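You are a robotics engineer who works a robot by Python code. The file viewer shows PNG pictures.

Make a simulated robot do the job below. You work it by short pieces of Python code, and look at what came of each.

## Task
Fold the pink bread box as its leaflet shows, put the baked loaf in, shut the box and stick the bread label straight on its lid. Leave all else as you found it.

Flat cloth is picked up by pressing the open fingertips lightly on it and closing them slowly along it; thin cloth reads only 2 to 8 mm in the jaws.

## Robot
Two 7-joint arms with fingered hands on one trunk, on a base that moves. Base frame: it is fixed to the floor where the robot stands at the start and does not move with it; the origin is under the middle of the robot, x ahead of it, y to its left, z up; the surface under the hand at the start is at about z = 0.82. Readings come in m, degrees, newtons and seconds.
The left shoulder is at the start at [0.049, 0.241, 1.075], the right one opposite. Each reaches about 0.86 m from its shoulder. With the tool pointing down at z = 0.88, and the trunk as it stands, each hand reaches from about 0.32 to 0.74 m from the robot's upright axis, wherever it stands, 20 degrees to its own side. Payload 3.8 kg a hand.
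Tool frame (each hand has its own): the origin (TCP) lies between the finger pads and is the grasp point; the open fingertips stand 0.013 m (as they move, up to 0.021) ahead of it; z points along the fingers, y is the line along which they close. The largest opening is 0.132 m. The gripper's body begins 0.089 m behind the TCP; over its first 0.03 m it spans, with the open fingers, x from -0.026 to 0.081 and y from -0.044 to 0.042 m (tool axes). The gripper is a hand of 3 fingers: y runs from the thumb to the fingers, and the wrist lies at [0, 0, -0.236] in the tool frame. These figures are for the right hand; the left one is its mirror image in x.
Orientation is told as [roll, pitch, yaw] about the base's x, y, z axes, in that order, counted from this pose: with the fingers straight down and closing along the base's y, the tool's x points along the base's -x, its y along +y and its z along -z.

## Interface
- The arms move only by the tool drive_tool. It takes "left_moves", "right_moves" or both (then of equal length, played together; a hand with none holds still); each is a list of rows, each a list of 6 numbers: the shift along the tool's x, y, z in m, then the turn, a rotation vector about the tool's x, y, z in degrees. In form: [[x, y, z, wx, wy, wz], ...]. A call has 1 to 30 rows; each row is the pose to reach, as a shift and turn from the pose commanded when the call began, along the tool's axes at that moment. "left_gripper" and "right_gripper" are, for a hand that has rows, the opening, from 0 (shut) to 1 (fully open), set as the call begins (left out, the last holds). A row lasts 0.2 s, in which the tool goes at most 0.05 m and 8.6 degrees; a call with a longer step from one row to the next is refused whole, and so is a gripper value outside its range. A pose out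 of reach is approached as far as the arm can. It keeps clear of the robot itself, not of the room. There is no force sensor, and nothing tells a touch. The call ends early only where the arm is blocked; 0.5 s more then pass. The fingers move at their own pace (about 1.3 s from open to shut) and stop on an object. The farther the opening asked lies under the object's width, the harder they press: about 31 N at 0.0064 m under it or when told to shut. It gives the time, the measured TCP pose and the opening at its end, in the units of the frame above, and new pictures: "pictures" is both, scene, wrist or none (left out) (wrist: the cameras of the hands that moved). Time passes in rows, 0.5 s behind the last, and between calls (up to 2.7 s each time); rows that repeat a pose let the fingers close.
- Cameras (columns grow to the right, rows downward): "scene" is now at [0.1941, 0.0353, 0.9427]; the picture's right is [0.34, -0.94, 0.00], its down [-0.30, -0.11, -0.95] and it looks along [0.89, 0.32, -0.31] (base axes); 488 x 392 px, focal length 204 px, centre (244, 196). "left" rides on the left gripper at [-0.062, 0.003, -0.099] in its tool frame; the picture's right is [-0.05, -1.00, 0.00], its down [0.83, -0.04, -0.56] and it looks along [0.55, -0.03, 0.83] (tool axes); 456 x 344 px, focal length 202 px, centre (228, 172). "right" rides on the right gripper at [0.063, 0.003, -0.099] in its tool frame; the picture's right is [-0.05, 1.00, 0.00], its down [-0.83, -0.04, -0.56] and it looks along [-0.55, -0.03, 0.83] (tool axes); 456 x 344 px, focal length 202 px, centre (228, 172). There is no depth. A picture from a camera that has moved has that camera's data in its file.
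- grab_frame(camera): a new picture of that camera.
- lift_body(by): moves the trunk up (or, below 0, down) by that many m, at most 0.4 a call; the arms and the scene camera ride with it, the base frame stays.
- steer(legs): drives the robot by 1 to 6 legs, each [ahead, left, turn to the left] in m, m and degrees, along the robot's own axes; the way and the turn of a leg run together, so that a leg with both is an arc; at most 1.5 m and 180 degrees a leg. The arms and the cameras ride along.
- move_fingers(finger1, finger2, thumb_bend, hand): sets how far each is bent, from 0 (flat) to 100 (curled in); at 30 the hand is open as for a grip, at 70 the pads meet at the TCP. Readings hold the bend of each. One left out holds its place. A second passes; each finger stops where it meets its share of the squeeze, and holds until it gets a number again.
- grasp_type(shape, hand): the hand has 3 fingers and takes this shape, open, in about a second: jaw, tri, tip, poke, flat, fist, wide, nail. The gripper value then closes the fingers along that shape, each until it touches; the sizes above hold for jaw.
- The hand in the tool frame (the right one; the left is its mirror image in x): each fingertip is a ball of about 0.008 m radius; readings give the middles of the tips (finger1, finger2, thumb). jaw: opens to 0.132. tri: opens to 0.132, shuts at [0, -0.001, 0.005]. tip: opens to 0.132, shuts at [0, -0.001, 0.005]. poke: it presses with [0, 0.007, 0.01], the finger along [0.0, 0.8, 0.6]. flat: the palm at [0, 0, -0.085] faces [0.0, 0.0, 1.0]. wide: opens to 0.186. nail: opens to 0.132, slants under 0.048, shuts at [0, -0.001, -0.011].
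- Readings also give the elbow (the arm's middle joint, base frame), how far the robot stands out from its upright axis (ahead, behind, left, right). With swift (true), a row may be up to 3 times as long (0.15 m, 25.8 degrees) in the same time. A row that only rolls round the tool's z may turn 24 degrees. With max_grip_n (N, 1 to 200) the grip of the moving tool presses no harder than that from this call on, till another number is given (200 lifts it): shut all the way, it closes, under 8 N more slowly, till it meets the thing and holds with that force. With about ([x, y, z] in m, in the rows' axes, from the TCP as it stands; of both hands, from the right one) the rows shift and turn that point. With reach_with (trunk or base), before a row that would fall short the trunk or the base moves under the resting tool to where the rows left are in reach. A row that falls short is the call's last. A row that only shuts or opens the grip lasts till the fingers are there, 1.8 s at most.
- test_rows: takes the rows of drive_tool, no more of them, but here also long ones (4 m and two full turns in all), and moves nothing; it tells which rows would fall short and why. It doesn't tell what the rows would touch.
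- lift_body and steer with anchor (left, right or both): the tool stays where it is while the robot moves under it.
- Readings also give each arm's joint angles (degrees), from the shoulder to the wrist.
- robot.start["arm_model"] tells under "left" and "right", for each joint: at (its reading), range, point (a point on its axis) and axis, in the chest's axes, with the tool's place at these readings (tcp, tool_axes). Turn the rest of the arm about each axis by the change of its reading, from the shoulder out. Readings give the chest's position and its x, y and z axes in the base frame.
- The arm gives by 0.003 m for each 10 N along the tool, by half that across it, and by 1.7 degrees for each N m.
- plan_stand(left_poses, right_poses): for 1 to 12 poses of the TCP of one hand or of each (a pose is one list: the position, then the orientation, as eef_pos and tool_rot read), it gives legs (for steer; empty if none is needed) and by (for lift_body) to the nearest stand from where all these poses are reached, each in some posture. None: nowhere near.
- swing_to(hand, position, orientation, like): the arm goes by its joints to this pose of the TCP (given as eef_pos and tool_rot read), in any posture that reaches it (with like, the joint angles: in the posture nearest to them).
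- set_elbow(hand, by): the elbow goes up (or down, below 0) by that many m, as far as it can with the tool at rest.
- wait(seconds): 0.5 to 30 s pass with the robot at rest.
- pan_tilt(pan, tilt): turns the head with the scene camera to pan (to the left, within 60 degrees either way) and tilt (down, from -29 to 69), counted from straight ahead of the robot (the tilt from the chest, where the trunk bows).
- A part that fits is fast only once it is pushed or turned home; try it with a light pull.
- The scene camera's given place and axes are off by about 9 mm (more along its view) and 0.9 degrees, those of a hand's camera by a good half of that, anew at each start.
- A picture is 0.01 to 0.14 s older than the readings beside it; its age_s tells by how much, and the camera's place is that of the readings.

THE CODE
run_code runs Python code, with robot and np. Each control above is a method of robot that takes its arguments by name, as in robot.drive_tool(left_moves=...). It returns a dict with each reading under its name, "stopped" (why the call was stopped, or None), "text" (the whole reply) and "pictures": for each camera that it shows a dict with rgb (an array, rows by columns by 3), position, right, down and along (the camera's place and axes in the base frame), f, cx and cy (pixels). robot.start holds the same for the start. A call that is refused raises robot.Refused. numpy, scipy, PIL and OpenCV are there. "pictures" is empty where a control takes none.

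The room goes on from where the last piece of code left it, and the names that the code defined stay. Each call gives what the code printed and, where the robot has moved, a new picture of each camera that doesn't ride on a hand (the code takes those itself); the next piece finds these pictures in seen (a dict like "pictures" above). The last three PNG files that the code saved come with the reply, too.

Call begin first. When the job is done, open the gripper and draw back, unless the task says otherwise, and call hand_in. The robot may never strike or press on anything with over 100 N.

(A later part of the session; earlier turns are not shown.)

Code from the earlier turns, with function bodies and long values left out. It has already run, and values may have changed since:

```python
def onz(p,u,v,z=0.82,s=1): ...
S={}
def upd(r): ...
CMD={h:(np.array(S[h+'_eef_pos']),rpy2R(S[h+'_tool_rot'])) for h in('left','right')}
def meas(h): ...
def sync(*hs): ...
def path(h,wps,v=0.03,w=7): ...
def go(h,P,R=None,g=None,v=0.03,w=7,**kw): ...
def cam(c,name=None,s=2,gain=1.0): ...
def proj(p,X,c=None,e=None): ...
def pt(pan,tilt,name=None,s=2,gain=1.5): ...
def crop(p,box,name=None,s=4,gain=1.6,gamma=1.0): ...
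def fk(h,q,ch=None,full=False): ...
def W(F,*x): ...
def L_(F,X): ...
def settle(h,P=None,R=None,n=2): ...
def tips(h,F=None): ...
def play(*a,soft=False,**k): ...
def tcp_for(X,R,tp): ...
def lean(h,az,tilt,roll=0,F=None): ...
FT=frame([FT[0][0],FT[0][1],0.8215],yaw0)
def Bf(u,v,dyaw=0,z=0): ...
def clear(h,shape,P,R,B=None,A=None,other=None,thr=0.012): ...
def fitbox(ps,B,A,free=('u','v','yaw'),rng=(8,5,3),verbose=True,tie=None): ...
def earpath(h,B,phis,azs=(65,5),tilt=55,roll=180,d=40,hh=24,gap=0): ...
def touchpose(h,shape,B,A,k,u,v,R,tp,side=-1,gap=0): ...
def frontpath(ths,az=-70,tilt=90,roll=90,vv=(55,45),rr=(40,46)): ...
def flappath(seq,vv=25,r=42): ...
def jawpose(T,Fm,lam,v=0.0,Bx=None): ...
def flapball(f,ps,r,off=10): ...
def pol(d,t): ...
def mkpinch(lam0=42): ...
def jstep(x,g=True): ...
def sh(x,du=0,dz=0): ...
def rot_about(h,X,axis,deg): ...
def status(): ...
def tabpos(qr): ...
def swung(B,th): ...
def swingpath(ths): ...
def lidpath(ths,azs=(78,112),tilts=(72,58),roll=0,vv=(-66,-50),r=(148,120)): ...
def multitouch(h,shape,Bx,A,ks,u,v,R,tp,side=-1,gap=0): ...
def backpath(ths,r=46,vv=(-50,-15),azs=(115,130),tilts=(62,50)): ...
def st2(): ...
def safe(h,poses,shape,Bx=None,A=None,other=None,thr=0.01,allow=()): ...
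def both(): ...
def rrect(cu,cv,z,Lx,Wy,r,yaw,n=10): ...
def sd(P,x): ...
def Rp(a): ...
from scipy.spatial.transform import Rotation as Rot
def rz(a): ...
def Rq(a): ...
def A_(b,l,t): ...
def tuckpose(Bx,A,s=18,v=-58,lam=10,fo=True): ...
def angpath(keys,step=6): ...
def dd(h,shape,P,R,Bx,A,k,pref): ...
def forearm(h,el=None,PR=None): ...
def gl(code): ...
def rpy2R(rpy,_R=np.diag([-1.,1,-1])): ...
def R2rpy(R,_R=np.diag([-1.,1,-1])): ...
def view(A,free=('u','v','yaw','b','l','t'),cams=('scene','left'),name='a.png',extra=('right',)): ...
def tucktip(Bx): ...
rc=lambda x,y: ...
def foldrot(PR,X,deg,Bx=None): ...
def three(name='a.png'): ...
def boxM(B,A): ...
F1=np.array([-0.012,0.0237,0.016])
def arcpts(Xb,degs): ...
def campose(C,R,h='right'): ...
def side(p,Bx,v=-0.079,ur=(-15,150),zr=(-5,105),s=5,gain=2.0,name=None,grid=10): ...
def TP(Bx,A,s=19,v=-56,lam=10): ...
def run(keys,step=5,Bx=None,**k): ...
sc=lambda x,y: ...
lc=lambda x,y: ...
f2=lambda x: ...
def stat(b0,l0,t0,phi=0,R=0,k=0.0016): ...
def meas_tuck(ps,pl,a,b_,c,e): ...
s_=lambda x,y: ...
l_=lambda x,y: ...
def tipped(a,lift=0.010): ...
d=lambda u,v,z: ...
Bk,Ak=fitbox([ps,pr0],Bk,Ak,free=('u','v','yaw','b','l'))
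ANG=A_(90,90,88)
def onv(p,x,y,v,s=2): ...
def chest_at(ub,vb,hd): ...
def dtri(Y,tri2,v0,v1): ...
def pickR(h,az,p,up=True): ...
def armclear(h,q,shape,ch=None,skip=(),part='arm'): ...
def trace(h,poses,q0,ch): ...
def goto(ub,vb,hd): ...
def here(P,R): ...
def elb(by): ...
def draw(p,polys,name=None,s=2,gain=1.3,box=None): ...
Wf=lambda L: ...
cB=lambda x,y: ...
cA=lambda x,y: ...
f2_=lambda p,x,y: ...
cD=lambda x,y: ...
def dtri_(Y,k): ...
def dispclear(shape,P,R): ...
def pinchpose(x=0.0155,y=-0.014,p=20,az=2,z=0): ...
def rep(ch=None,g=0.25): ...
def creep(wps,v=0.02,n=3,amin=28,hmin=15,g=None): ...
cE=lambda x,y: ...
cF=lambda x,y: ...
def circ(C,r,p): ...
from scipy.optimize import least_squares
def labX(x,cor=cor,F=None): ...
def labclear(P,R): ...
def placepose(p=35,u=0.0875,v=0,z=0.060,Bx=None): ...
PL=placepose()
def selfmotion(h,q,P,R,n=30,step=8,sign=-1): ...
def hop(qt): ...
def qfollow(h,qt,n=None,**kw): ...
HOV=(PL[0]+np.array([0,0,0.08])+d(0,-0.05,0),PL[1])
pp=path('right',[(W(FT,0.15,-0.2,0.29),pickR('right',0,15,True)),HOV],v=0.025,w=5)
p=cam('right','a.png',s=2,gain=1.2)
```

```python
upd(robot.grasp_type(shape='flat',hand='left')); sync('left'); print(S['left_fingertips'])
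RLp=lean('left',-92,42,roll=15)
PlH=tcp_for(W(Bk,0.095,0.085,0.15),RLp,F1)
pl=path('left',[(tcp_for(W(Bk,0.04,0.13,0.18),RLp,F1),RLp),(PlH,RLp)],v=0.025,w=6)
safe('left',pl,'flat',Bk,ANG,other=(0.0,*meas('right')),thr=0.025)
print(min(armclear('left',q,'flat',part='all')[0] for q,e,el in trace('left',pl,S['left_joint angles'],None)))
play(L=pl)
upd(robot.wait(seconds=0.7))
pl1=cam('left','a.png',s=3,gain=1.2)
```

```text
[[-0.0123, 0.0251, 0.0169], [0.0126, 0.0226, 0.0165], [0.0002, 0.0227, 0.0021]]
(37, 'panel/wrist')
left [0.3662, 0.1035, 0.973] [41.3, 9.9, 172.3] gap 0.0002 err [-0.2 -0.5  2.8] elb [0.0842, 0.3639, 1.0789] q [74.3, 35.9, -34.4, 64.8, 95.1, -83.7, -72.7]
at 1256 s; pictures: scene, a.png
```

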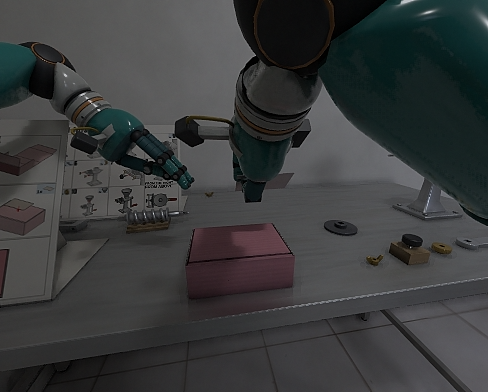

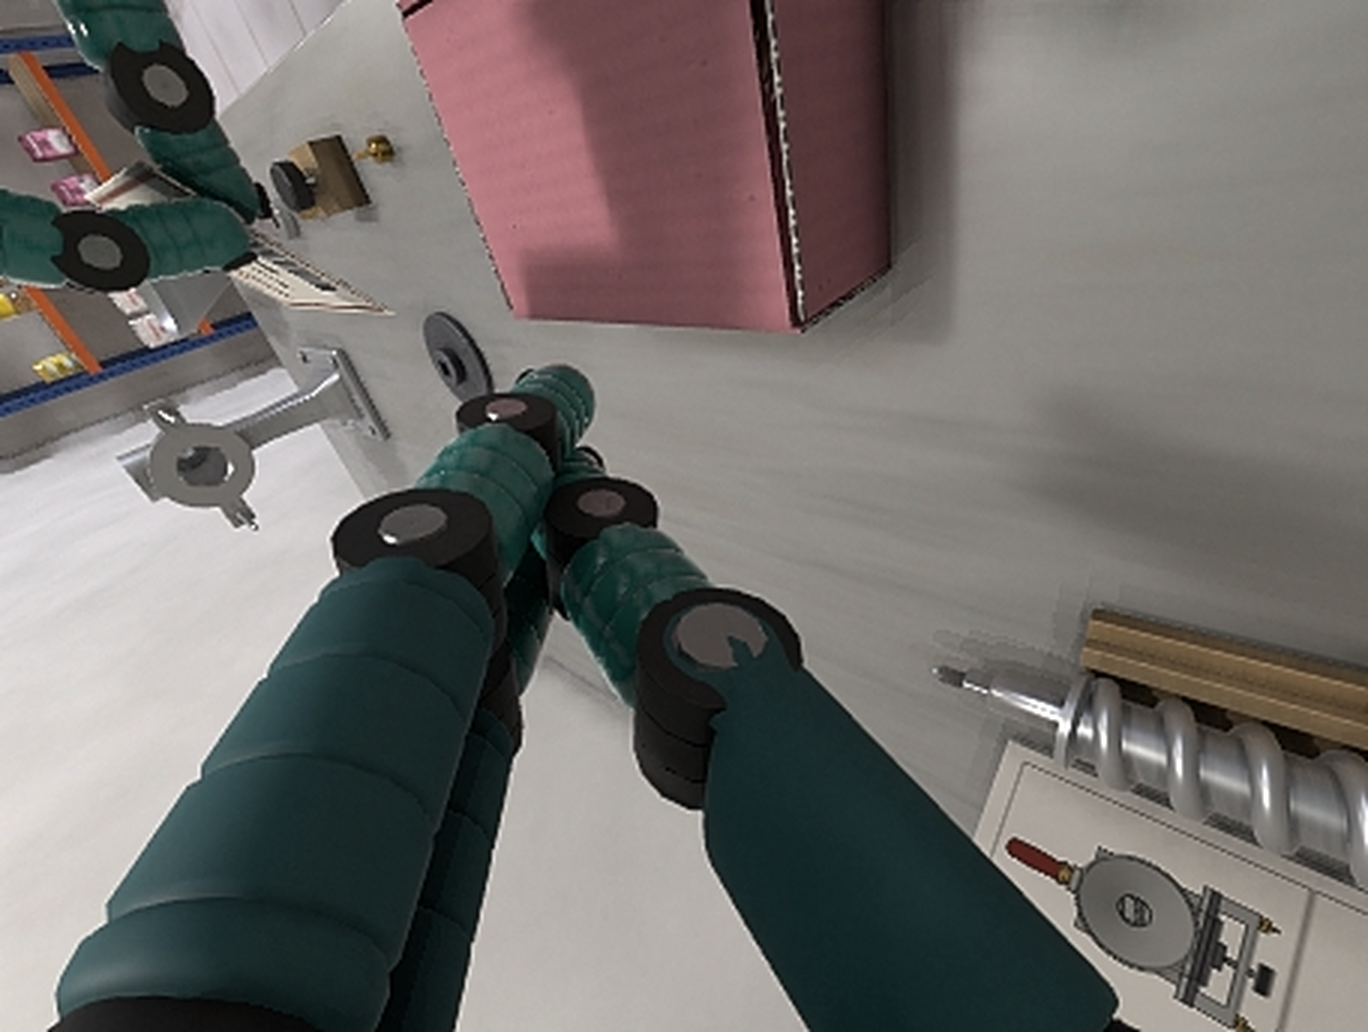

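```python
ps=cam('scene'); pr=cam('right'); TR1=meas('right')
Bn,An=fitbox([pl1,pr,ps],Bk,ANG,free=('u','v','yaw'))
for pp_ in (pl1,pr,ps): fitbox([pp_],Bk,ANG,free=('u','v','yaw'))
LC=np.array([(0.0146,0,-0.0105),(0.0146,0,0.0495),(-0.0754,0,0.0495),(-0.0754,0,-0.0105)])
labw=lambda T,C=None: T[0]+(LC if C is None else C)@T[1].T
lid=lambda Bx,z=0.060:[W(Bx,u,v,z) for u,v in ((0.003,0.0775),(0.114,0.0775),(0.114,-0.0775),(0.003,-0.0775))]
draw(pl1,[labw(TR1),lid(Bn)],'a.png',s=5,gain=1.2,box=(0,0,320,140))
crop(pl1,(10,40,150,120),'b.png',s=10,gain=1.3)
draw(ps,[labw(TR1),lid(Bn)],'c.png',s=7,gain=1.5,box=(170,150,320,310))
```

```text
fit {'u': 43.1, 'v': -4.5, 'yaw': -1.3} med 0.59 {'floor': 40, 'sL': 46, 'b': 111, 'l': 167, 'sR': 63, 'f': 64, 'r': 4, 'eL': 11, 'eR': 19}
fit {'u': 43.5, 'v': -7.2, 'yaw': -1.1} med 0.14 {'floor': 5, 'sL': 2, 'b': 45, 'l': 52, 'sR': 21}
fit {'u': 43.2, 'v': -5.3, 'yaw': -1.2} med 0.18 {'floor': 17, 'f': 28, 'r': 2, 'b': 30, 'l': 37, 'sR': 7}
fit {'u': 39.5, 'v': -3.2, 'yaw': -1.4} med 0.41 {'floor': 15, 'sL': 40, 'eL': 12, 'f': 36, 'r': 2, 'b': 38, 'l': 74, 'sR': 35, 'eR': 17}
at 1256 s; pictures: a.png, b.png, c.png
```

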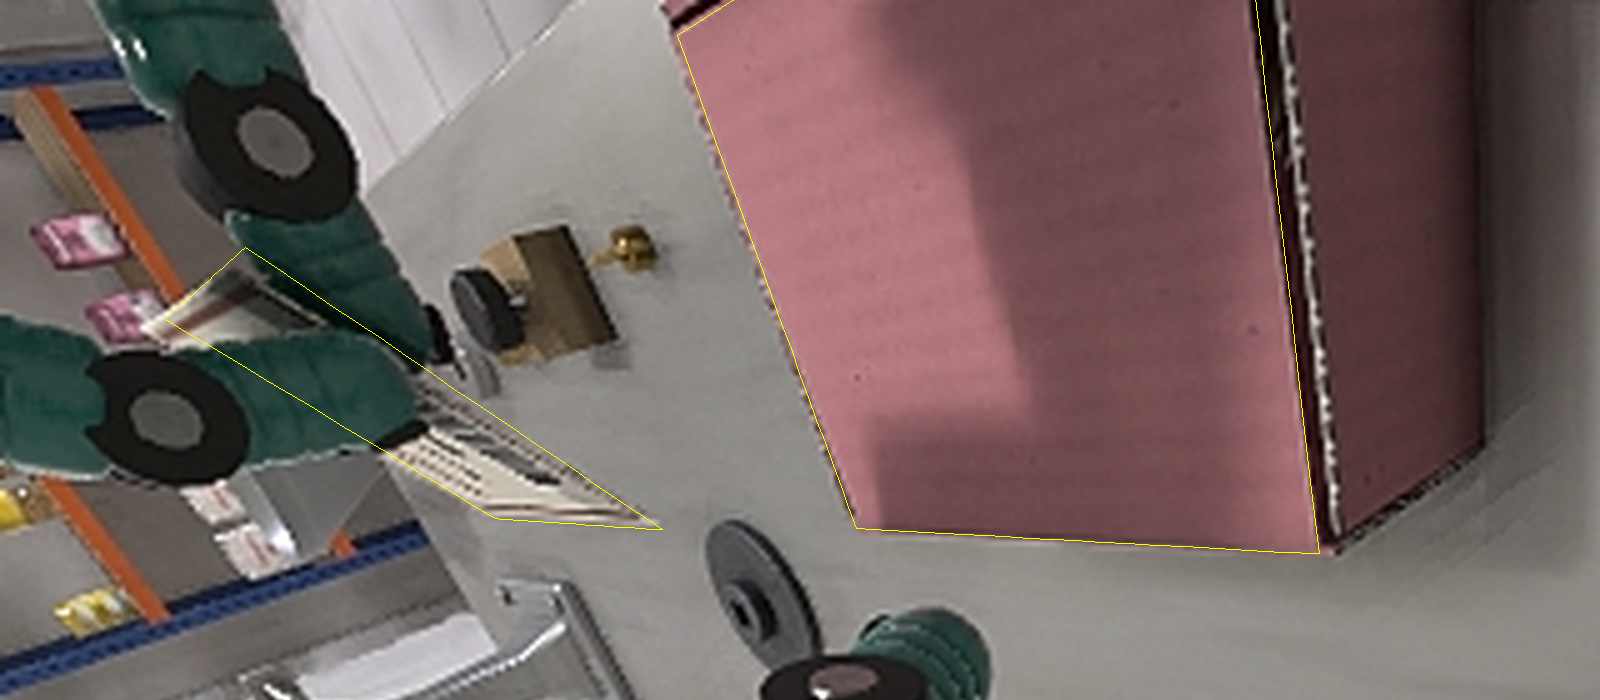

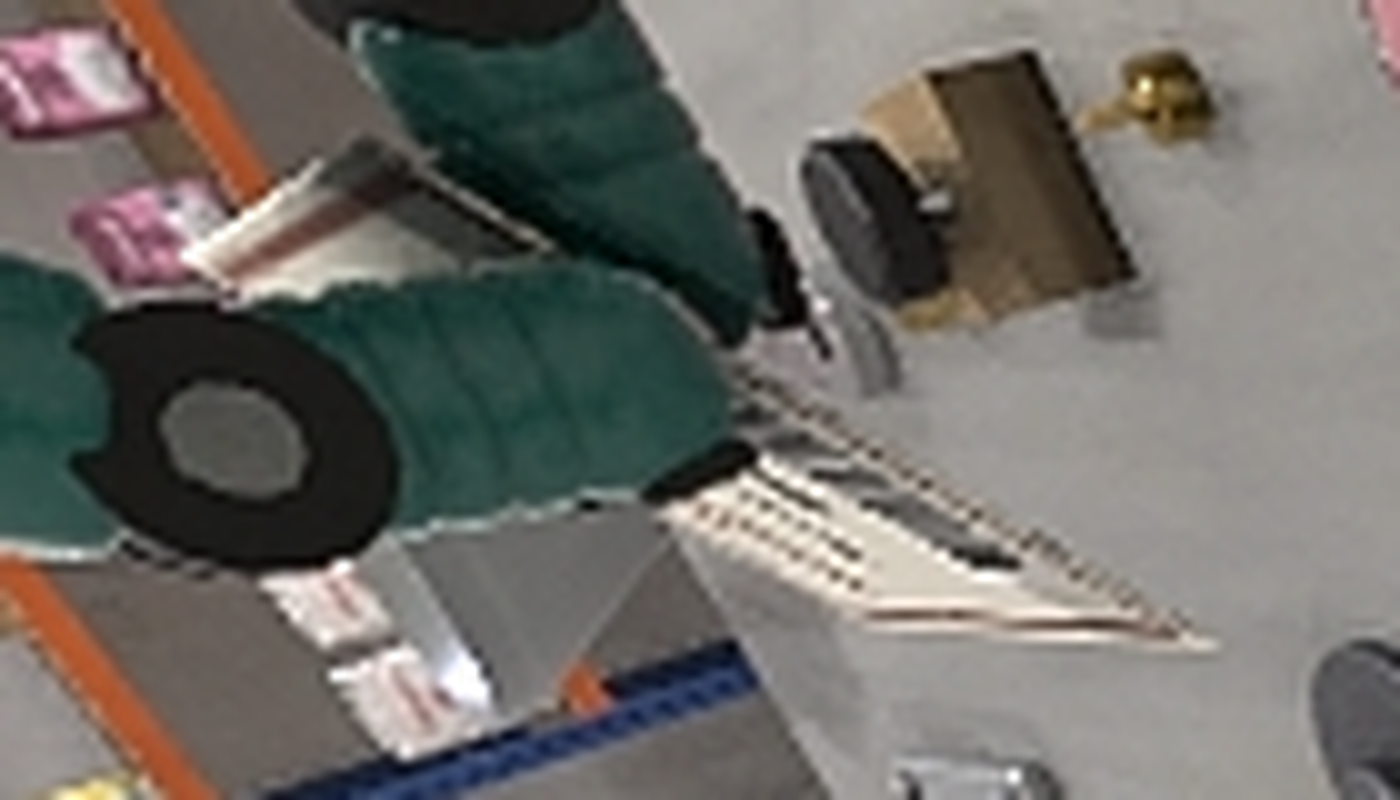

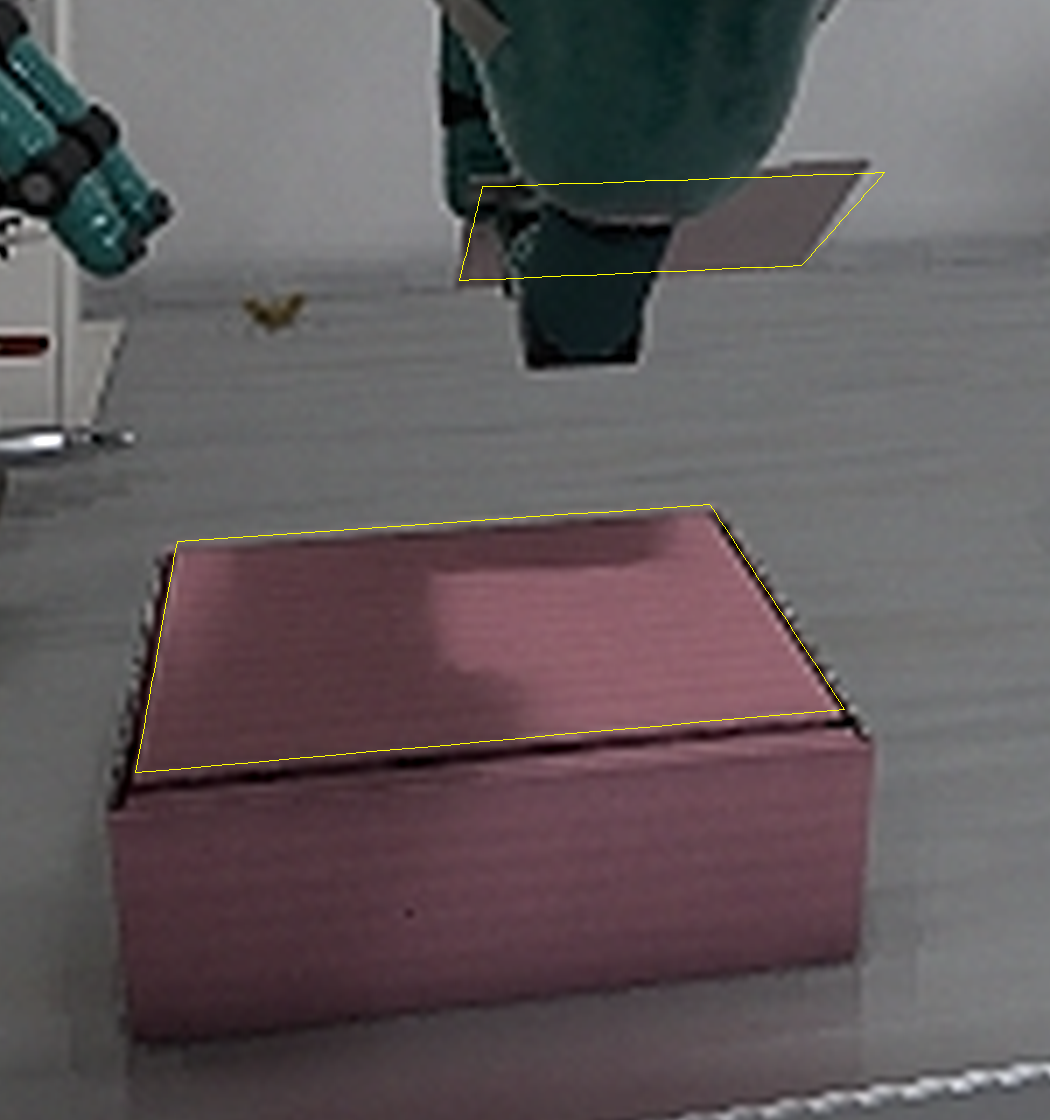

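```python
Bk0=Bk; Bk=Bf(0.0433,-0.0058,-1.2); print(L_(FT,Bk[0]))
PL=placepose(Bx=Bk)
H2=(PL[0]+np.array([0,0,0.018]),PL[1])
pp=path('right',[(PL[0]+np.array([0,0,0.04])+d(0,-0.01,0),PL[1]),H2],v=0.012,w=5)
safe('right',pp,0.0,Bk,ANG,other=('flat',*meas('left')),thr=0.012)
play(Rr=pp); settle('right',*H2); rep()
pl2=cam('left'); pr2=cam('right'); ps2=cam('scene'); TR2=meas('right')
draw(pl2,[labw(TR2),lid(Bk)],'a.png',s=4,gain=1.2,box=(0,0,340,170))
crop(pl2,(60,0,280,140),'b.png',s=6,gain=1.3)
draw(pr2,[labw(TR2),lid(Bk)],'c.png',s=3,gain=1.2)
```

```text
[ 0.0433 -0.0058  0.    ]
right [0.3071, 0.0205, 0.9265] [55.1, 0.1, -85.6] gap 0.0 err [-2.   3.9 -1.4] elb [0.0918, -0.2785, 0.9635] q [57.1, 23.6, -53.3, 115.8, -1.3, -99.8, 69.7]
[  57.   24.  -53.  116.   -1. -100.   69.] [-0.15 -0.25  0.15] [(145, 'table/fore')] [(76, 'table/thtip'), (196, 'auger/f1tip')]
at 1260 s; pictures: scene, a.png, b.png, c.png
```

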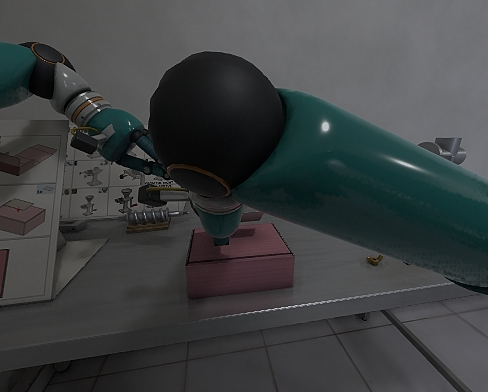

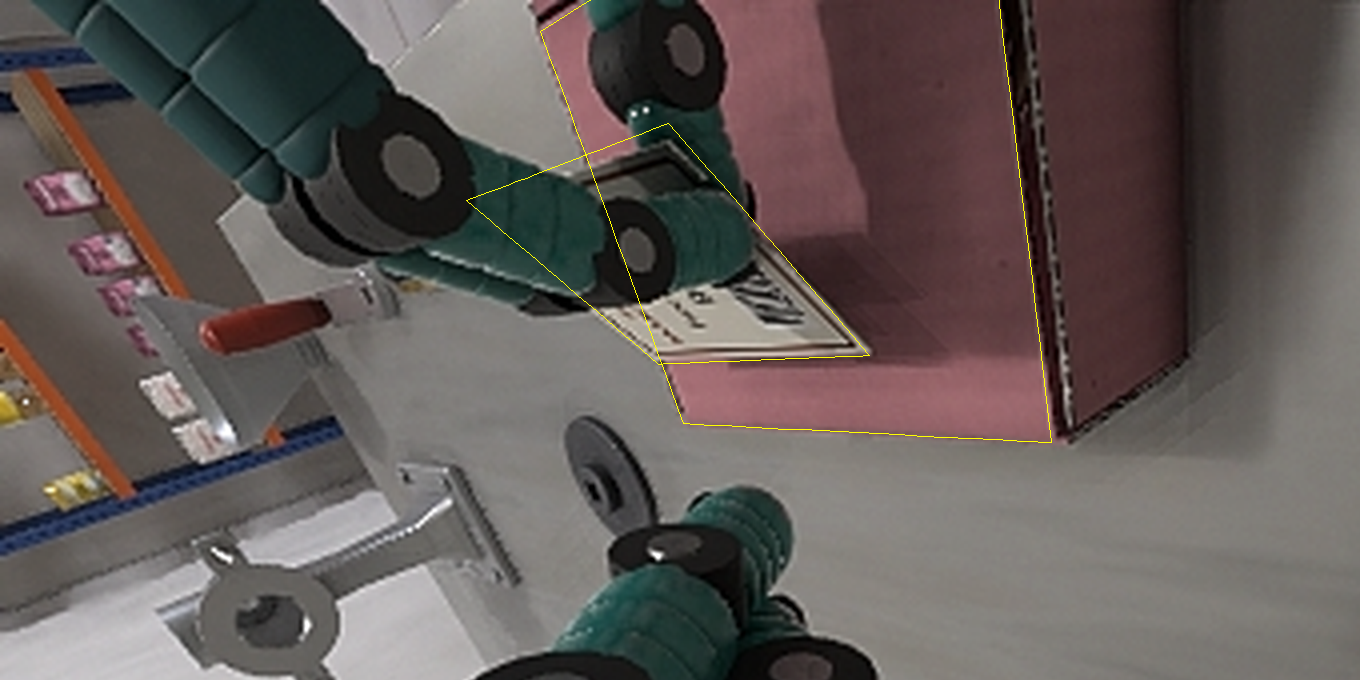

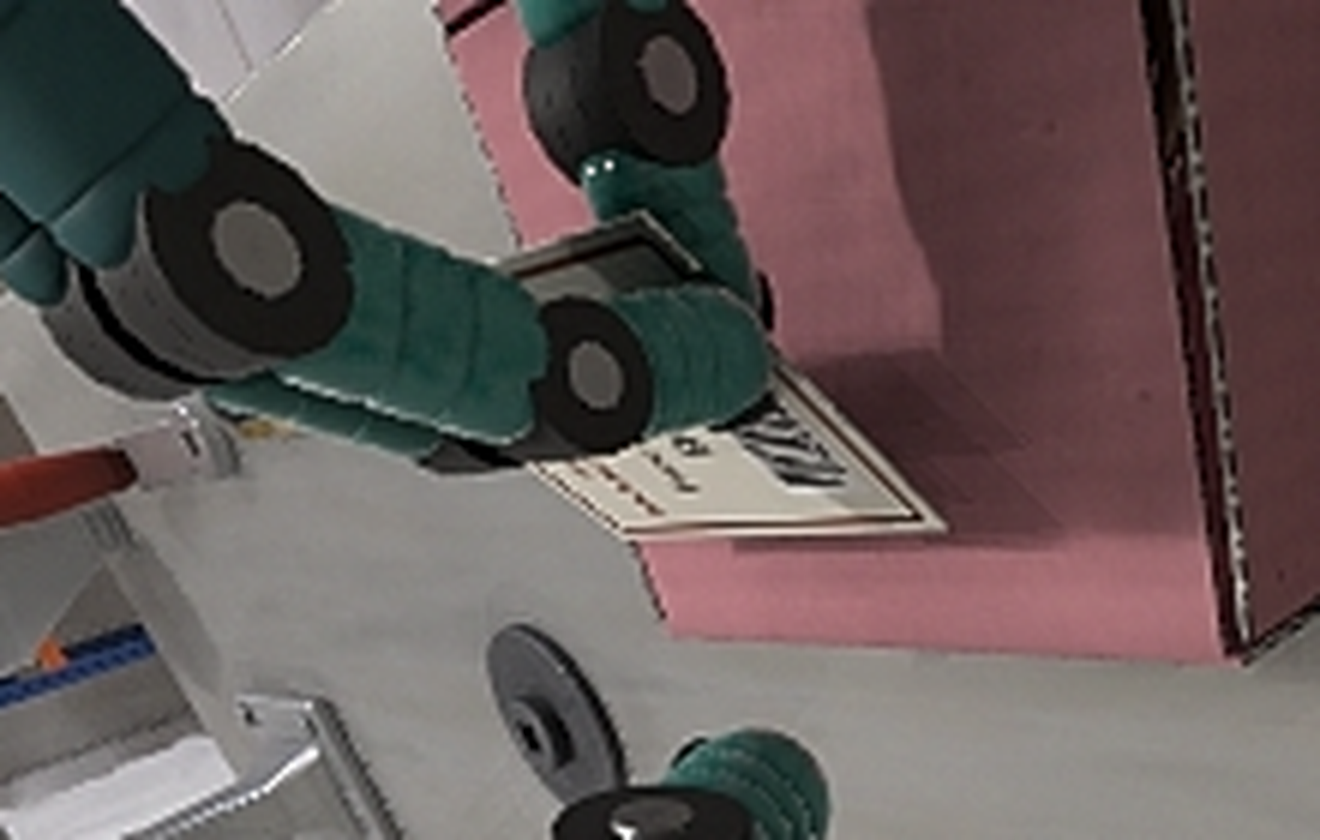

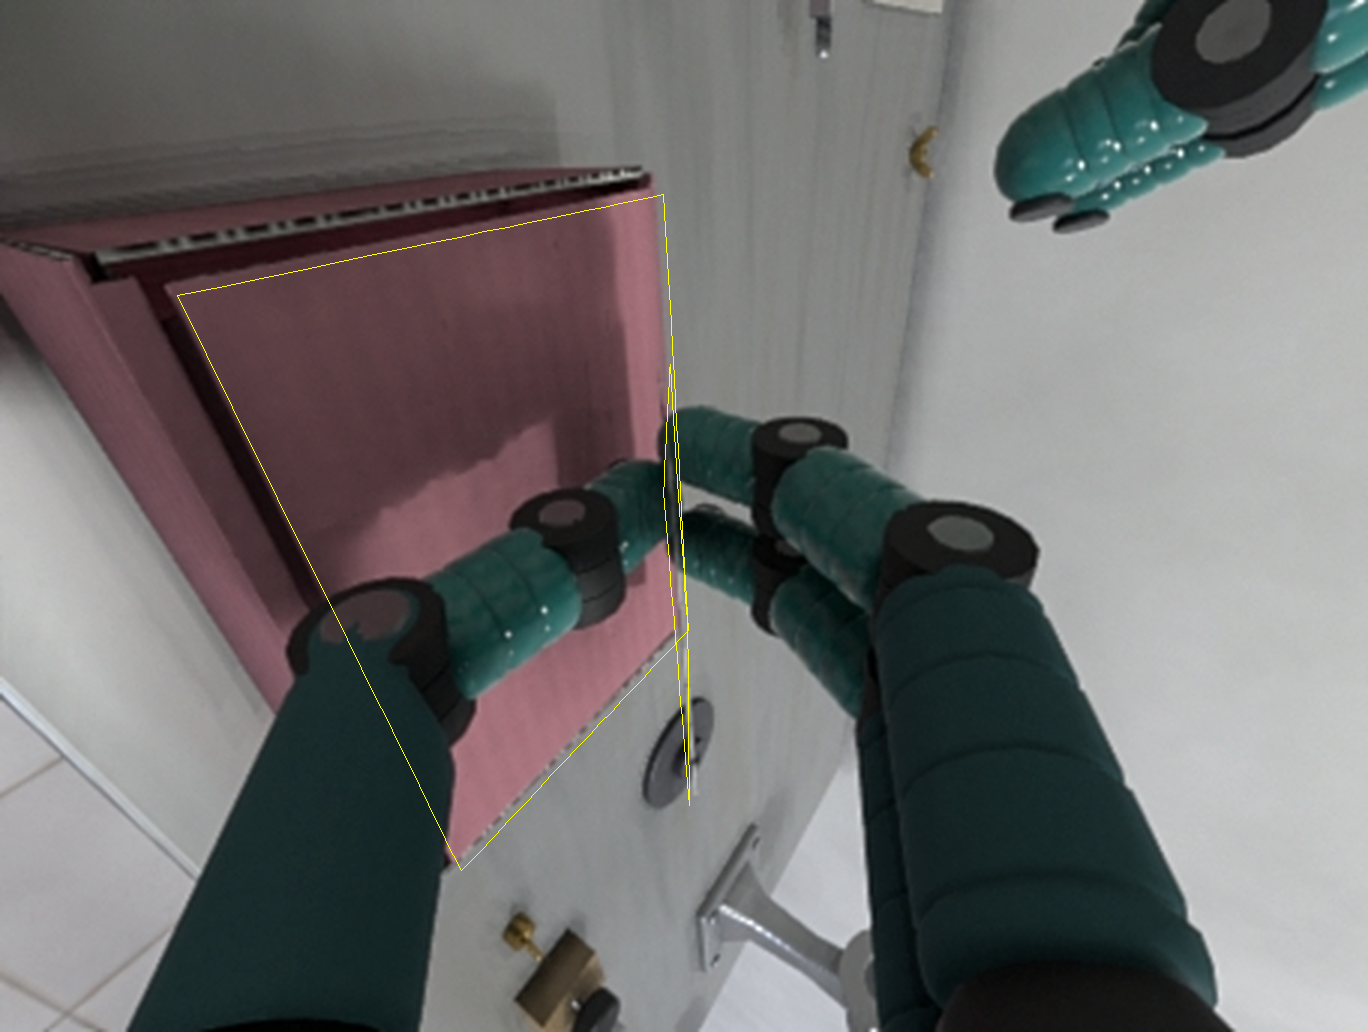

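```python
o1=np.array([(365,137),(1225,648),(855,632),(178,257)])/10+[10,40]
o2=np.array([(640,210),(950,531),(625,537)])/6+[60,0]
def LCf(x): return (LC-[0,0,0.004])@Rot.from_rotvec(x[3:6]).as_matrix().T+[0,0,0.004]+x[:3]
def res(x):
    C=LCf(x); r=list((proj(pl1,labw(TR1,C)+x[6:9])-o1).ravel()/0.5)+list((proj(pl2,labw(TR2,C)[:3]+x[9:12])-o2).ravel()/0.5)
    a,b=proj(pl2,labw(TR2,C)[[0,3]]+x[9:12]); n=np.array([b[1]-a[1],a[0]-b[0]]); n/=np.linalg.norm(n); r.append((np.array([500,268])/6+[60,0]-a)@n/0.5)
    e=proj(pr2,labw(TR2,C)[[1,3]]); r+=list((e-np.array([(219.7,119),(231.7,264.5)])).ravel()/1.2)
    return np.r_[r,x[:3]/0.004,x[3:6]/0.1,x[6:]/0.002]
so=least_squares(res,np.zeros(12)); x=so.x
print((x[:3]*1000).round(1),np.degrees(x[3:6]).round(1),(x[6:]*1000).round(1),so.fun.round(1))
LC1=LCf(x); print(LC1*1000)
BL,_=fitbox([pl2],Bk,ANG,free=('u','v','yaw')); BR,_=fitbox([pr2],Bk,ANG,free=('u','v','z','yaw')); BL2,_=fitbox([pl2],Bk,ANG,free=('u','v','z','yaw'))
print('left cam',((labw(TR2,LC1)+x[9:12]-BL[0])@BL[1]*1000).round(1))
print('right cam',((labw(TR2,LC1)-BR[0])@BR[1]*1000).round(1))
```

```text
[1.9 0.4 2.5] [ 4.  -1.3 -0.6] [-1.  -1.9  3.4 -0.2 -2.2  1.7] [-0.3 -0.2 -0.6  0.5  2.4 -1.1 -0.4  0.6  1.5  1.3 -0.5 -0.2 -0.5  1.4  2.4 -0.2  0.5  0.9  0.9  0.5  0.1  0.6  0.7 -0.2 -0.1 -0.5 -1.   1.7 -0.1 -1.1  0.8]
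[[ 16.8287   1.287   -7.666 ]
 [ 15.4076  -2.9125  52.17  ]
 [-74.5628  -1.8756  50.1059]
 [-73.1416   2.3239  -9.7301]]
fit {'u': 43.8, 'v': -7.1, 'yaw': -0.9} med 0.13 {'floor': 5, 'sL': 5, 'b': 45, 'l': 40, 'sR': 10}
fit {'u': 43.3, 'v': -3.9, 'z': -1.8, 'yaw': -1.3} med 0.15 {'floor': 42, 'sL': 25, 'f': 22, 'b': 23, 'l': 40, 'sR': 22}
fit {'u': 43.2, 'v': -4.9, 'z': 1.6, 'yaw': -1.0} med 0.12 {'floor': 5, 'sL': 9, 'b': 44, 'l': 40, 'sR': 10}
left cam [[ 41.5  45.  114. ]
 [ 88.   43.1  76.2]
 [ 86.5 -46.9  79. ]
 [ 40.  -44.9 116.8]]
right cam [[ 42.1  44.2 114.1]
 [ 88.6  42.5  76.3]
 [ 87.7 -47.4  79.1]
 [ 41.2 -45.7 116.9]]
at 1260 s; pictures: none, as the robot has not moved
```

```python
xs=x.copy(); xs[3]=np.radians(2.5); xs[4:6]*=0.8; LC1=LCf(xs)
Rlab=Rot.from_rotvec(xs[3:6]).as_matrix()
EDGE_T=LC1[1:3].mean(0)
def placepose(p=35,u=0.088,v=0,z=0.060,Bx=None):
    Bx=Bk if Bx is None else Bx
    yb=np.degrees(np.arctan2(*(FT[1].T@Bx[1])[[1,0],0]))
    R=pickR('right',yb,p,True)@Rlab.T; return W(Bx,u,v,z)-R@EDGE_T,R
Bk=Bf(0.0434,-0.0050,-1.1)
PL=placepose(p=38); print(((labw(PL,LC1)-Bk[0])@Bk[1]*1000).round(1), clear('right',0.0,*PL,Bk,ANG,thr=0.02))
H3=(PL[0]+np.array([0,0,0.005]),PL[1])
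go('right',*H3,v=0.006); settle('right',*H3)
nL=PL[1]@Rlab@np.array([0,1,0]); sL_=PL[1]@Rlab@np.array([0,0,-1])
pinX=W(Bk,0.088,0.0,0.060)+0.008*nL+0.007*sL_
Ppin=tcp_for(pinX,RLp,F1); print(L_(Bk,pinX),clear('left','flat',Ppin,RLp,Bk,ANG,other=(0.0,*PL),thr=0.04))
Pw=Ppin+d(0.012,0.012,0.025)
pl=path('left',[(Pw+d(0,0.02,0.02),RLp),(Pw,RLp)],v=0.012)
for P,R in pl: print(clear('left','flat',P,R,Bk,ANG,other=(0.0,*H3),thr=0.03))
```

```text
[[ 40.7  45.   96.9]
 [ 88.   45.   60. ]
 [ 88.  -45.   60. ]
 [ 40.7 -45.   96.9]] ['f/thp 14', 'r/thp 13', 'i/thp 16', 'l/thm 14', 't/thm 15']
right [0.3115, 0.0146, 0.9188] [54.3, 0.6, -85.1] gap 0.0 err [ 2.6 -0.9  0.9] elb [0.0907, -0.2857, 0.962] q [55.9, 24.5, -52.7, 115.6, -0.5, -97.9, 69.3]
[ 0.0874 -0.      0.0706] ['sL/thp 35', 'b/f2tip 8', 'l/f1tip 2', 'other.f2d/f1m 16']
[]
[]
[]
[]
[]
[]
[]
[]
['l/f1tip 27', 'other.f2d/f1m 29']
at 1263 s; pictures: scene
```

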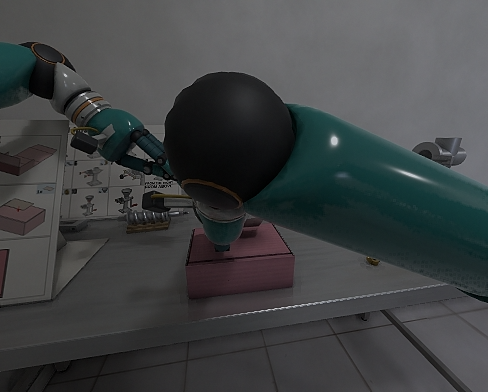

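```python
play(L=pl); upd(robot.wait(seconds=0.7))
print(L_(Bk,meas('right')[0])*1000,L_(Bk,H3[0])*1000,tips('left',Bk)*1000)
pl3=cam('left'); pr3=cam('right'); TR3=meas('right')
tgt=[W(Bk,u,v,0.060) for u,v in ((0.028,0.045),(0.088,0.045),(0.088,-0.045),(0.028,-0.045))]
draw(pl3,[labw(TR3,LC1),lid(Bk),tgt],'a.png',s=3,gain=1.2)
crop(pl3,(100,0,400,200),'b.png',s=5,gain=1.3)
draw(pr3,[labw(TR3,LC1),lid(Bk),tgt],'c.png',s=3,gain=1.2)
```

```text
left [0.3804, 0.0304, 0.9141] [41.3, 9.9, 172.4] gap 0.0002 err [ 1.5  0.7 -1.7] elb [0.0999, 0.3097, 1.0611] q [75.0, 25.2, -37.9, 55.8, 89.9, -76.7, -75.1]
[47.5373 29.2439 95.7   ] [46.6502 28.395  96.3701] [[100.1305  10.9306  94.1973]
 [123.4617   7.5282  98.4053]
 [112.989   20.0133 105.7392]]
at 1266 s; pictures: scene, a.png, b.png, c.png
```

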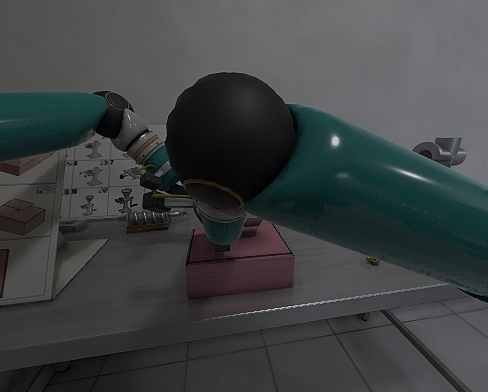

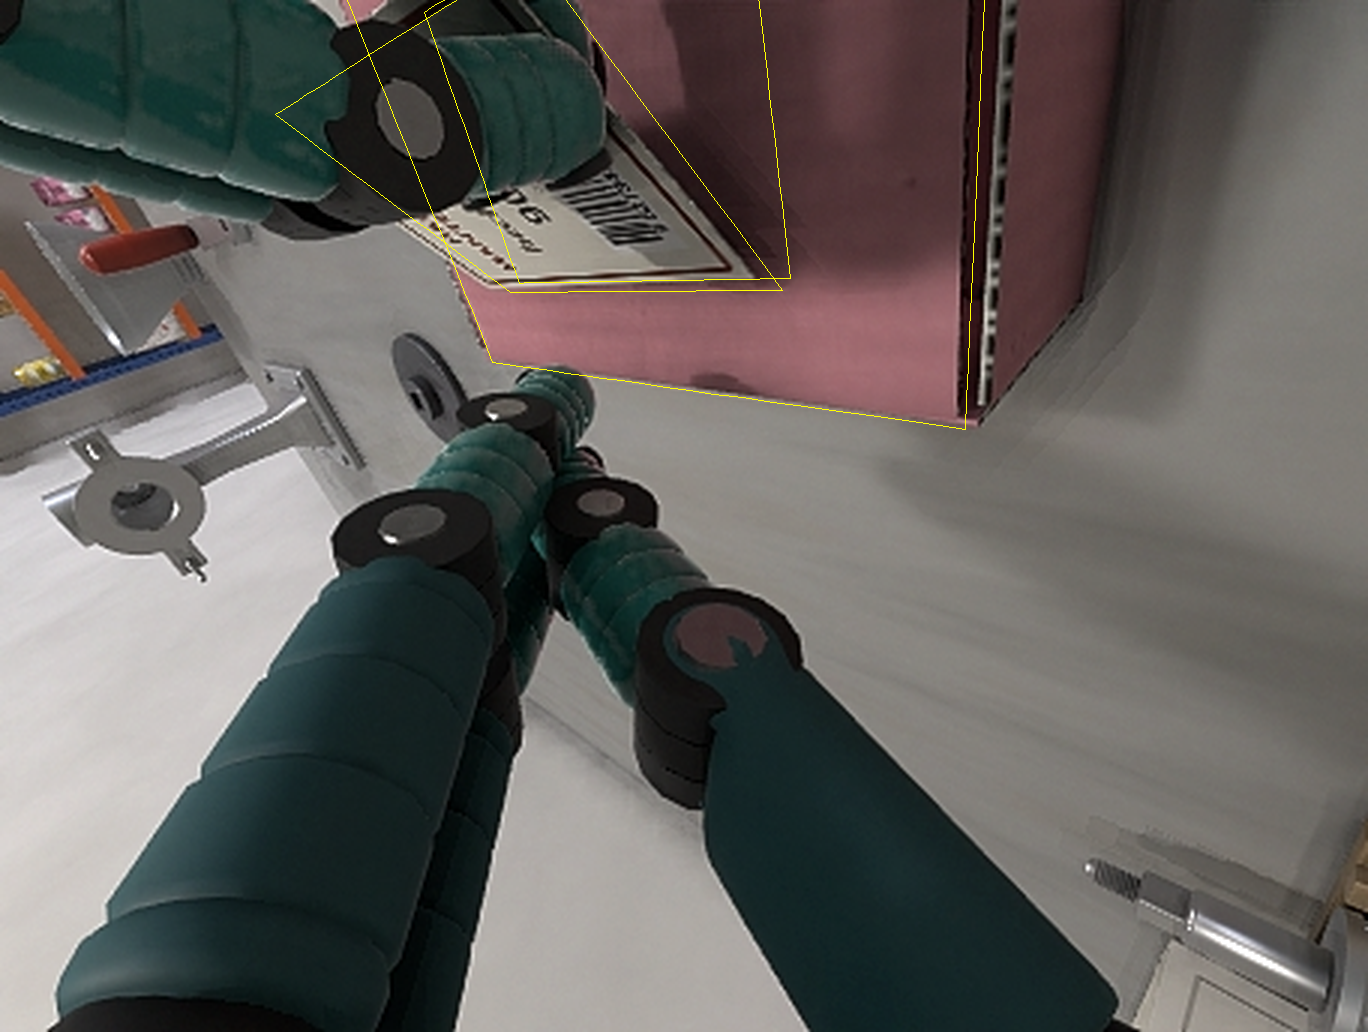

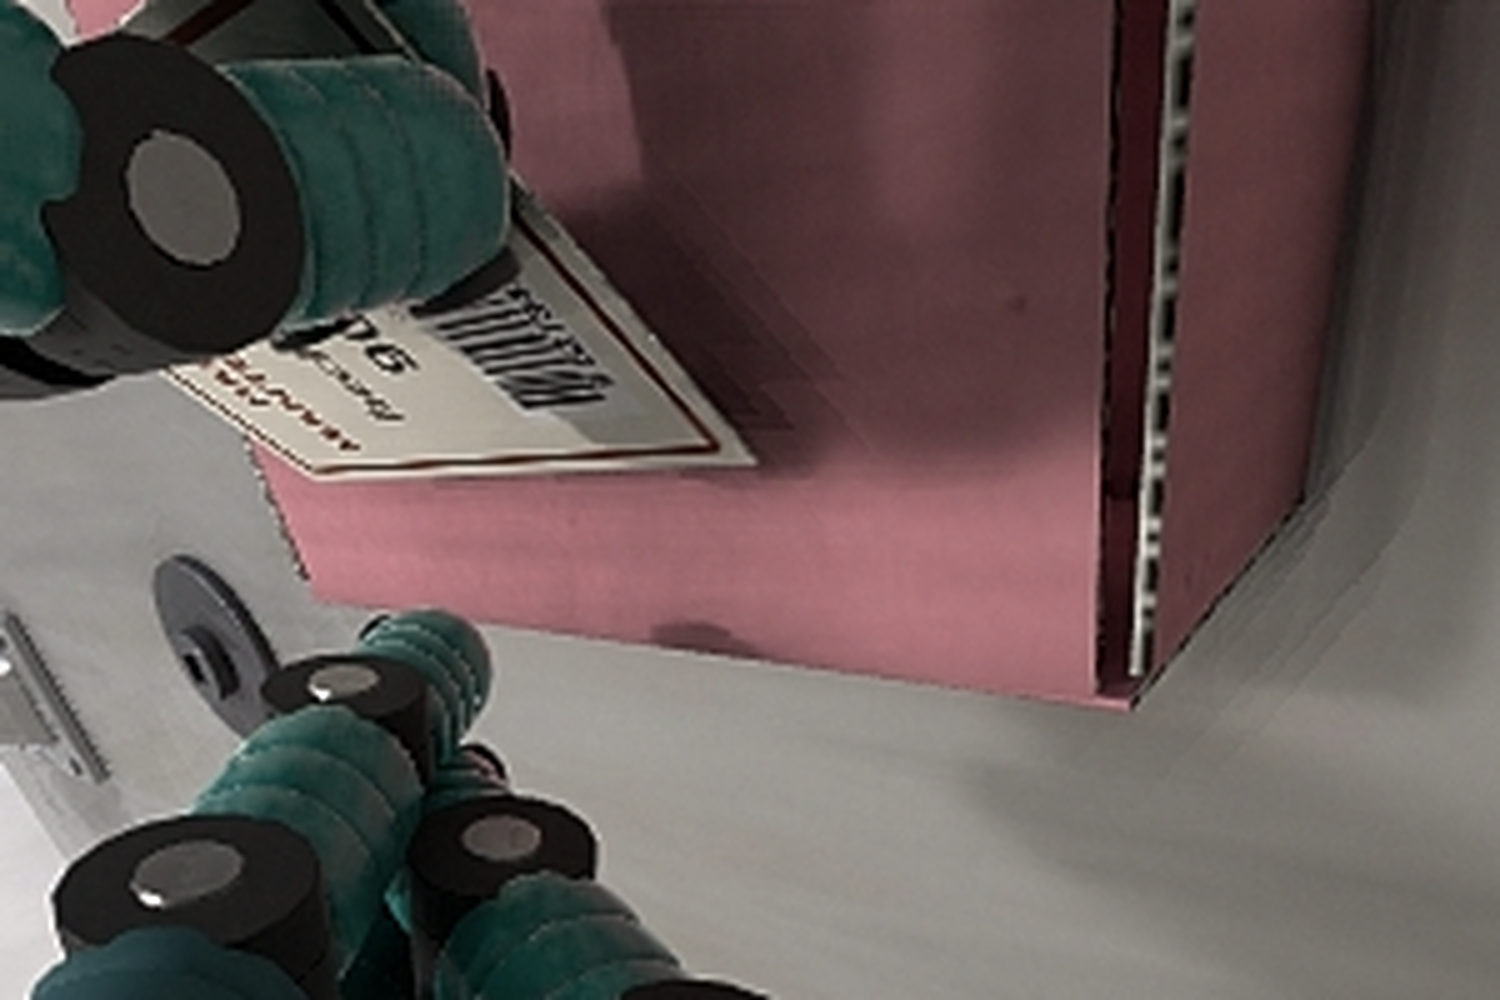

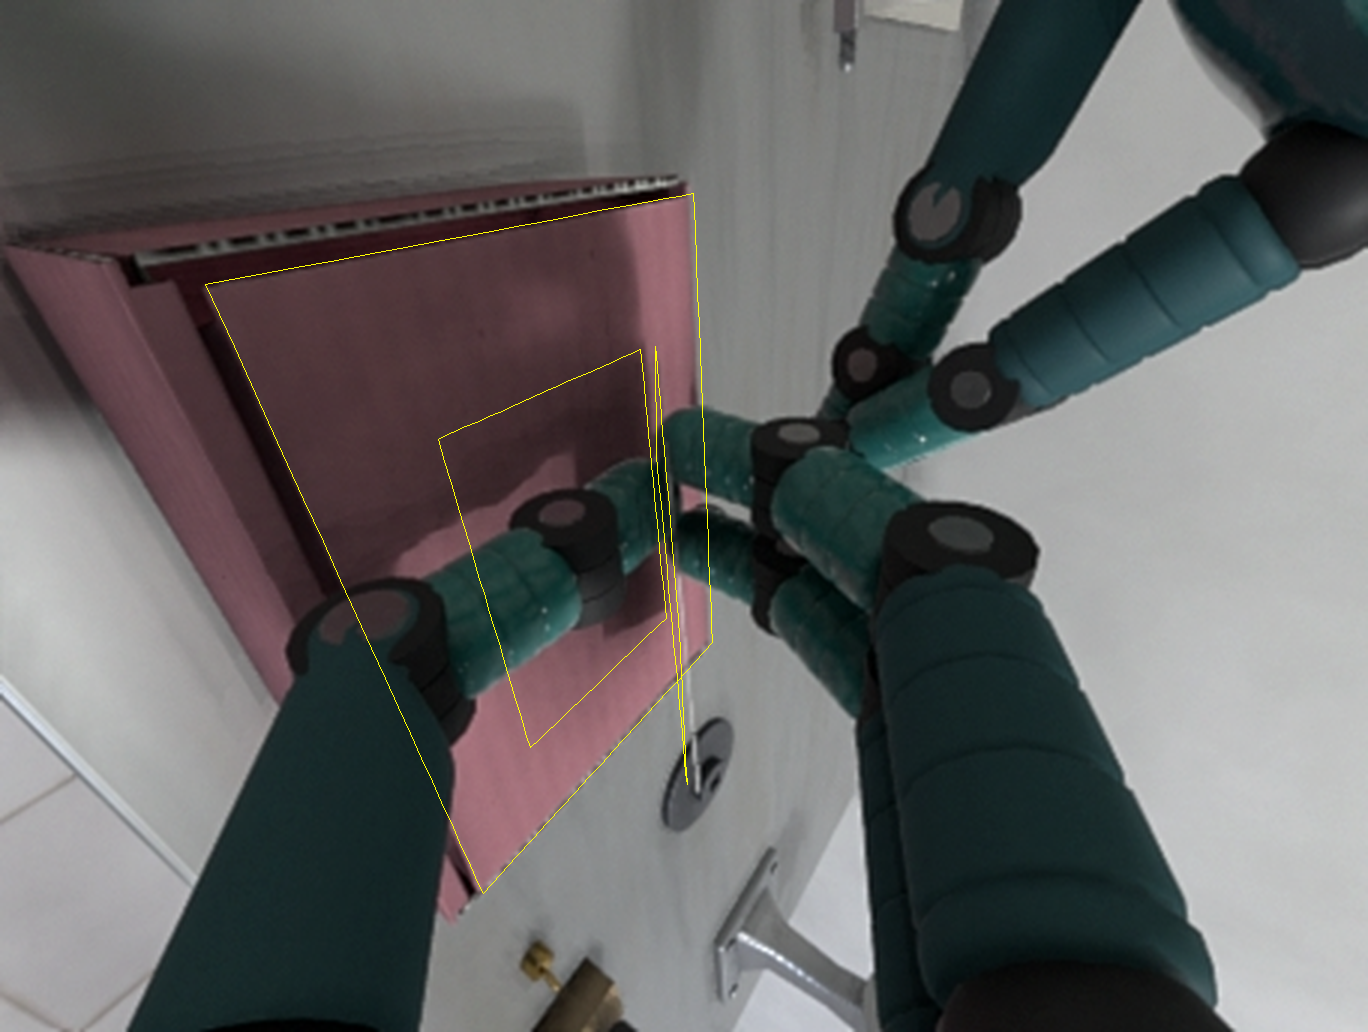

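```python
BL,_=fitbox([pl3],Bk,ANG,free=('u','v','z','yaw'))
BLb,_=fitbox([pl3],Bk,ANG,free=('u','v','yaw'))
c3=np.array([(762,463),(315,479)])/5+[100,0]
for Bx in (BL,BLb):
  print('lid corners',[ (L_(Bx,onz(pl3,*(np.array(c)/5+[100,0]),z=Bx[0][2]+0.060))*1000).round(1).tolist() for c in ((1097,700),(312,601),(1105,0))])
  for h in (0.060,0.063,0.066,0.069):
    X=[L_(Bx,onz(pl3,*c,z=Bx[0][2]+h))*1000 for c in c3]; print(h,np.round(X,1).tolist(),np.linalg.norm(X[0]-X[1]).round(1))
BR,_=fitbox([pr3],Bk,ANG,free=('u','v','z','yaw')); print(((labw(TR3,LC1)-BR[0])@BR[1]*1000).round(1))
crop(pl3,(120,50,270,110),s=8,gain=1.4).rotate(200,expand=True).save('a.png')
```

```text
fit {'u': 42.0, 'v': -6.3, 'z': 1.8, 'yaw': -1.1} med 0.17 {'floor': 5, 'sL': 5, 'b': 36, 'l': 30, 'sR': 5}
fit {'u': 43.0, 'v': -7.3, 'yaw': -1.0} med 0.28 {'floor': 4, 'sL': 6, 'b': 37, 'l': 30, 'sR': 5}
lid corners [[112.8, 78.1, 60.0], [113.7, -76.0, 60.0], [56.2, 76.9, 60.0]]
0.06 [[88.6, 40.0, 60.0], [89.8, -57.4, 60.0]] 97.4
0.063 [[87.7, 42.3, 63.0], [88.9, -52.0, 63.0]] 94.4
0.066 [[86.8, 44.7, 66.0], [88.0, -46.6, 66.0]] 91.3
0.069 [[85.9, 47.0, 69.0], [87.0, -41.2, 69.0]] 88.3
lid corners [[112.9, 78.3, 60.0], [113.6, -78.6, 60.0], [55.2, 77.2, 60.0]]
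0.06 [[88.1, 39.6, 60.0], [89.3, -59.7, 60.0]] 99.3
0.063 [[87.2, 41.9, 63.0], [88.4, -54.3, 63.0]] 96.2
0.066 [[86.3, 44.2, 66.0], [87.5, -48.9, 66.0]] 93.2
0.069 [[85.4, 46.6, 69.0], [86.5, -43.5, 69.0]] 90.1
fit {'u': 43.4, 'v': -6.4, 'z': -0.9, 'yaw': -1.3} med 0.16 {'floor': 17, 'f': 18, 'r': 1, 'b': 24, 'l': 40, 'sR': 22}
[[ 41.4  47.4 102.2]
 [ 88.6  47.7  65.2]
 [ 89.3 -42.3  65.2]
 [ 42.1 -42.6 102.3]]
at 1266 s; pictures: a.png
```

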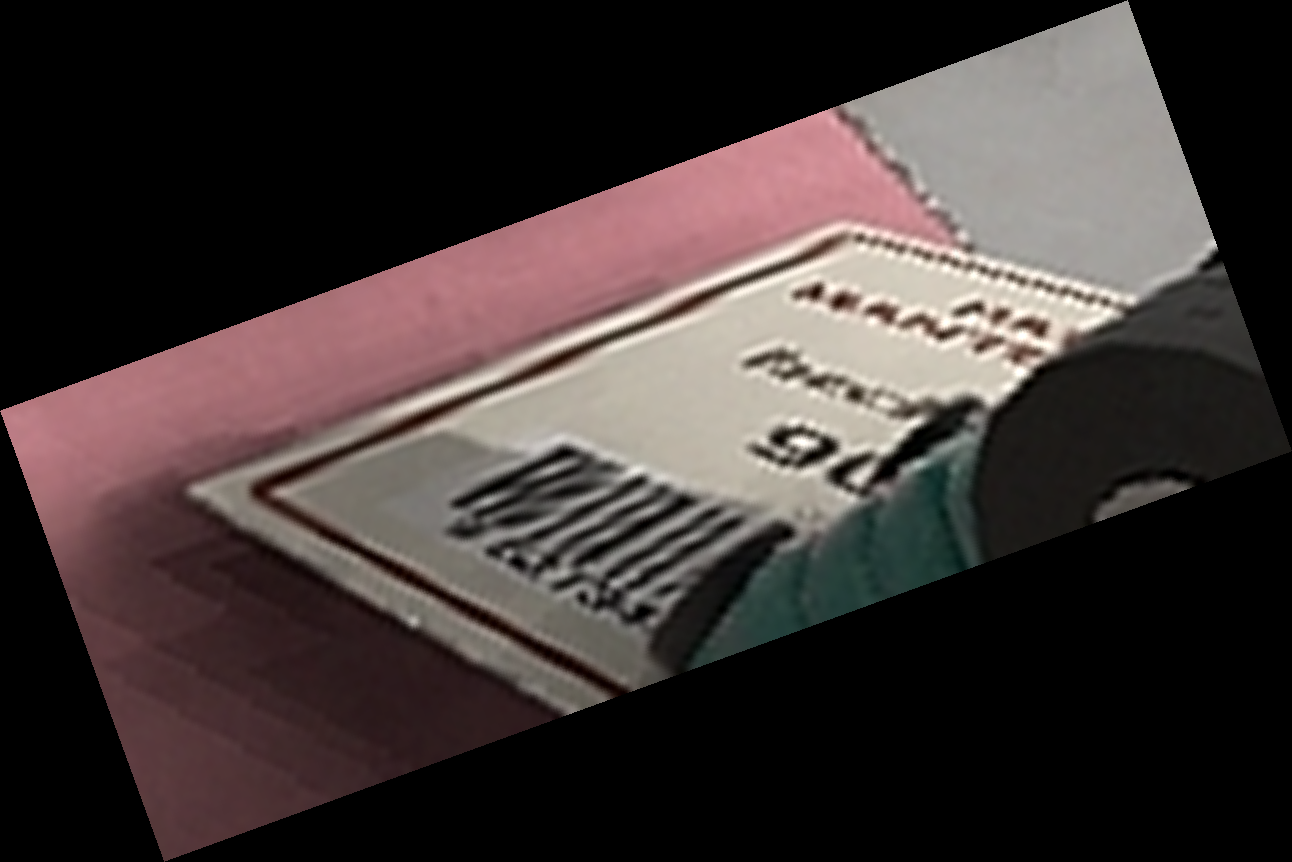

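```python
Pc,Rc=CMD['right']; E=Pc+Rc@EDGE_T; Rn=rz(-0.4)@Rc; Pn=E+np.array([0,0,-0.0062])+d(0.0005,-0.0005,0)-Rn@EDGE_T
pp=path('right',[(Pn,Rn)],v=0.002); play(Rr=pp)
pinX=W(Bk,0.0862,-0.001,0.0715); Ppin=tcp_for(pinX,RLp,F1)
go('left',Ppin+0.005*nL,RLp,v=0.006); upd(robot.wait(seconds=0.6))
print(L_(Bk,meas('right')[0])*1000,tips('left',Bk)*1000)
pl4=cam('left'); pr4=cam('right')
crop(pl4,(100,0,400,200),'a.png',s=5,gain=1.3)
crop(pr4,(100,40,340,300),'b.png',s=5,gain=1.3)
```

```text
right [0.3099, 0.0154, 0.9124] [54.3, 1.1, -85.1] gap 0.0 err [0.3 0.1 0.7] elb [0.0902, -0.2865, 0.9589] q [55.1, 24.4, -53.1, 115.1, -1.3, -96.8, 69.9]
left [0.3705, 0.0175, 0.8953] [41.2, 9.9, 172.4] gap 0.0002 err [ 0.7  1.5 -0.3] elb [0.0915, 0.3028, 1.0449] q [72.8, 24.1, -38.8, 58.1, 88.3, -74.6, -73.7]
[47.7506 28.1238 91.    ] [[ 89.462   -1.0741  75.7973]
 [112.7932  -4.4765  80.0053]
 [102.3205   8.0086  87.3392]]
at 1269 s; pictures: scene, a.png, b.png
```

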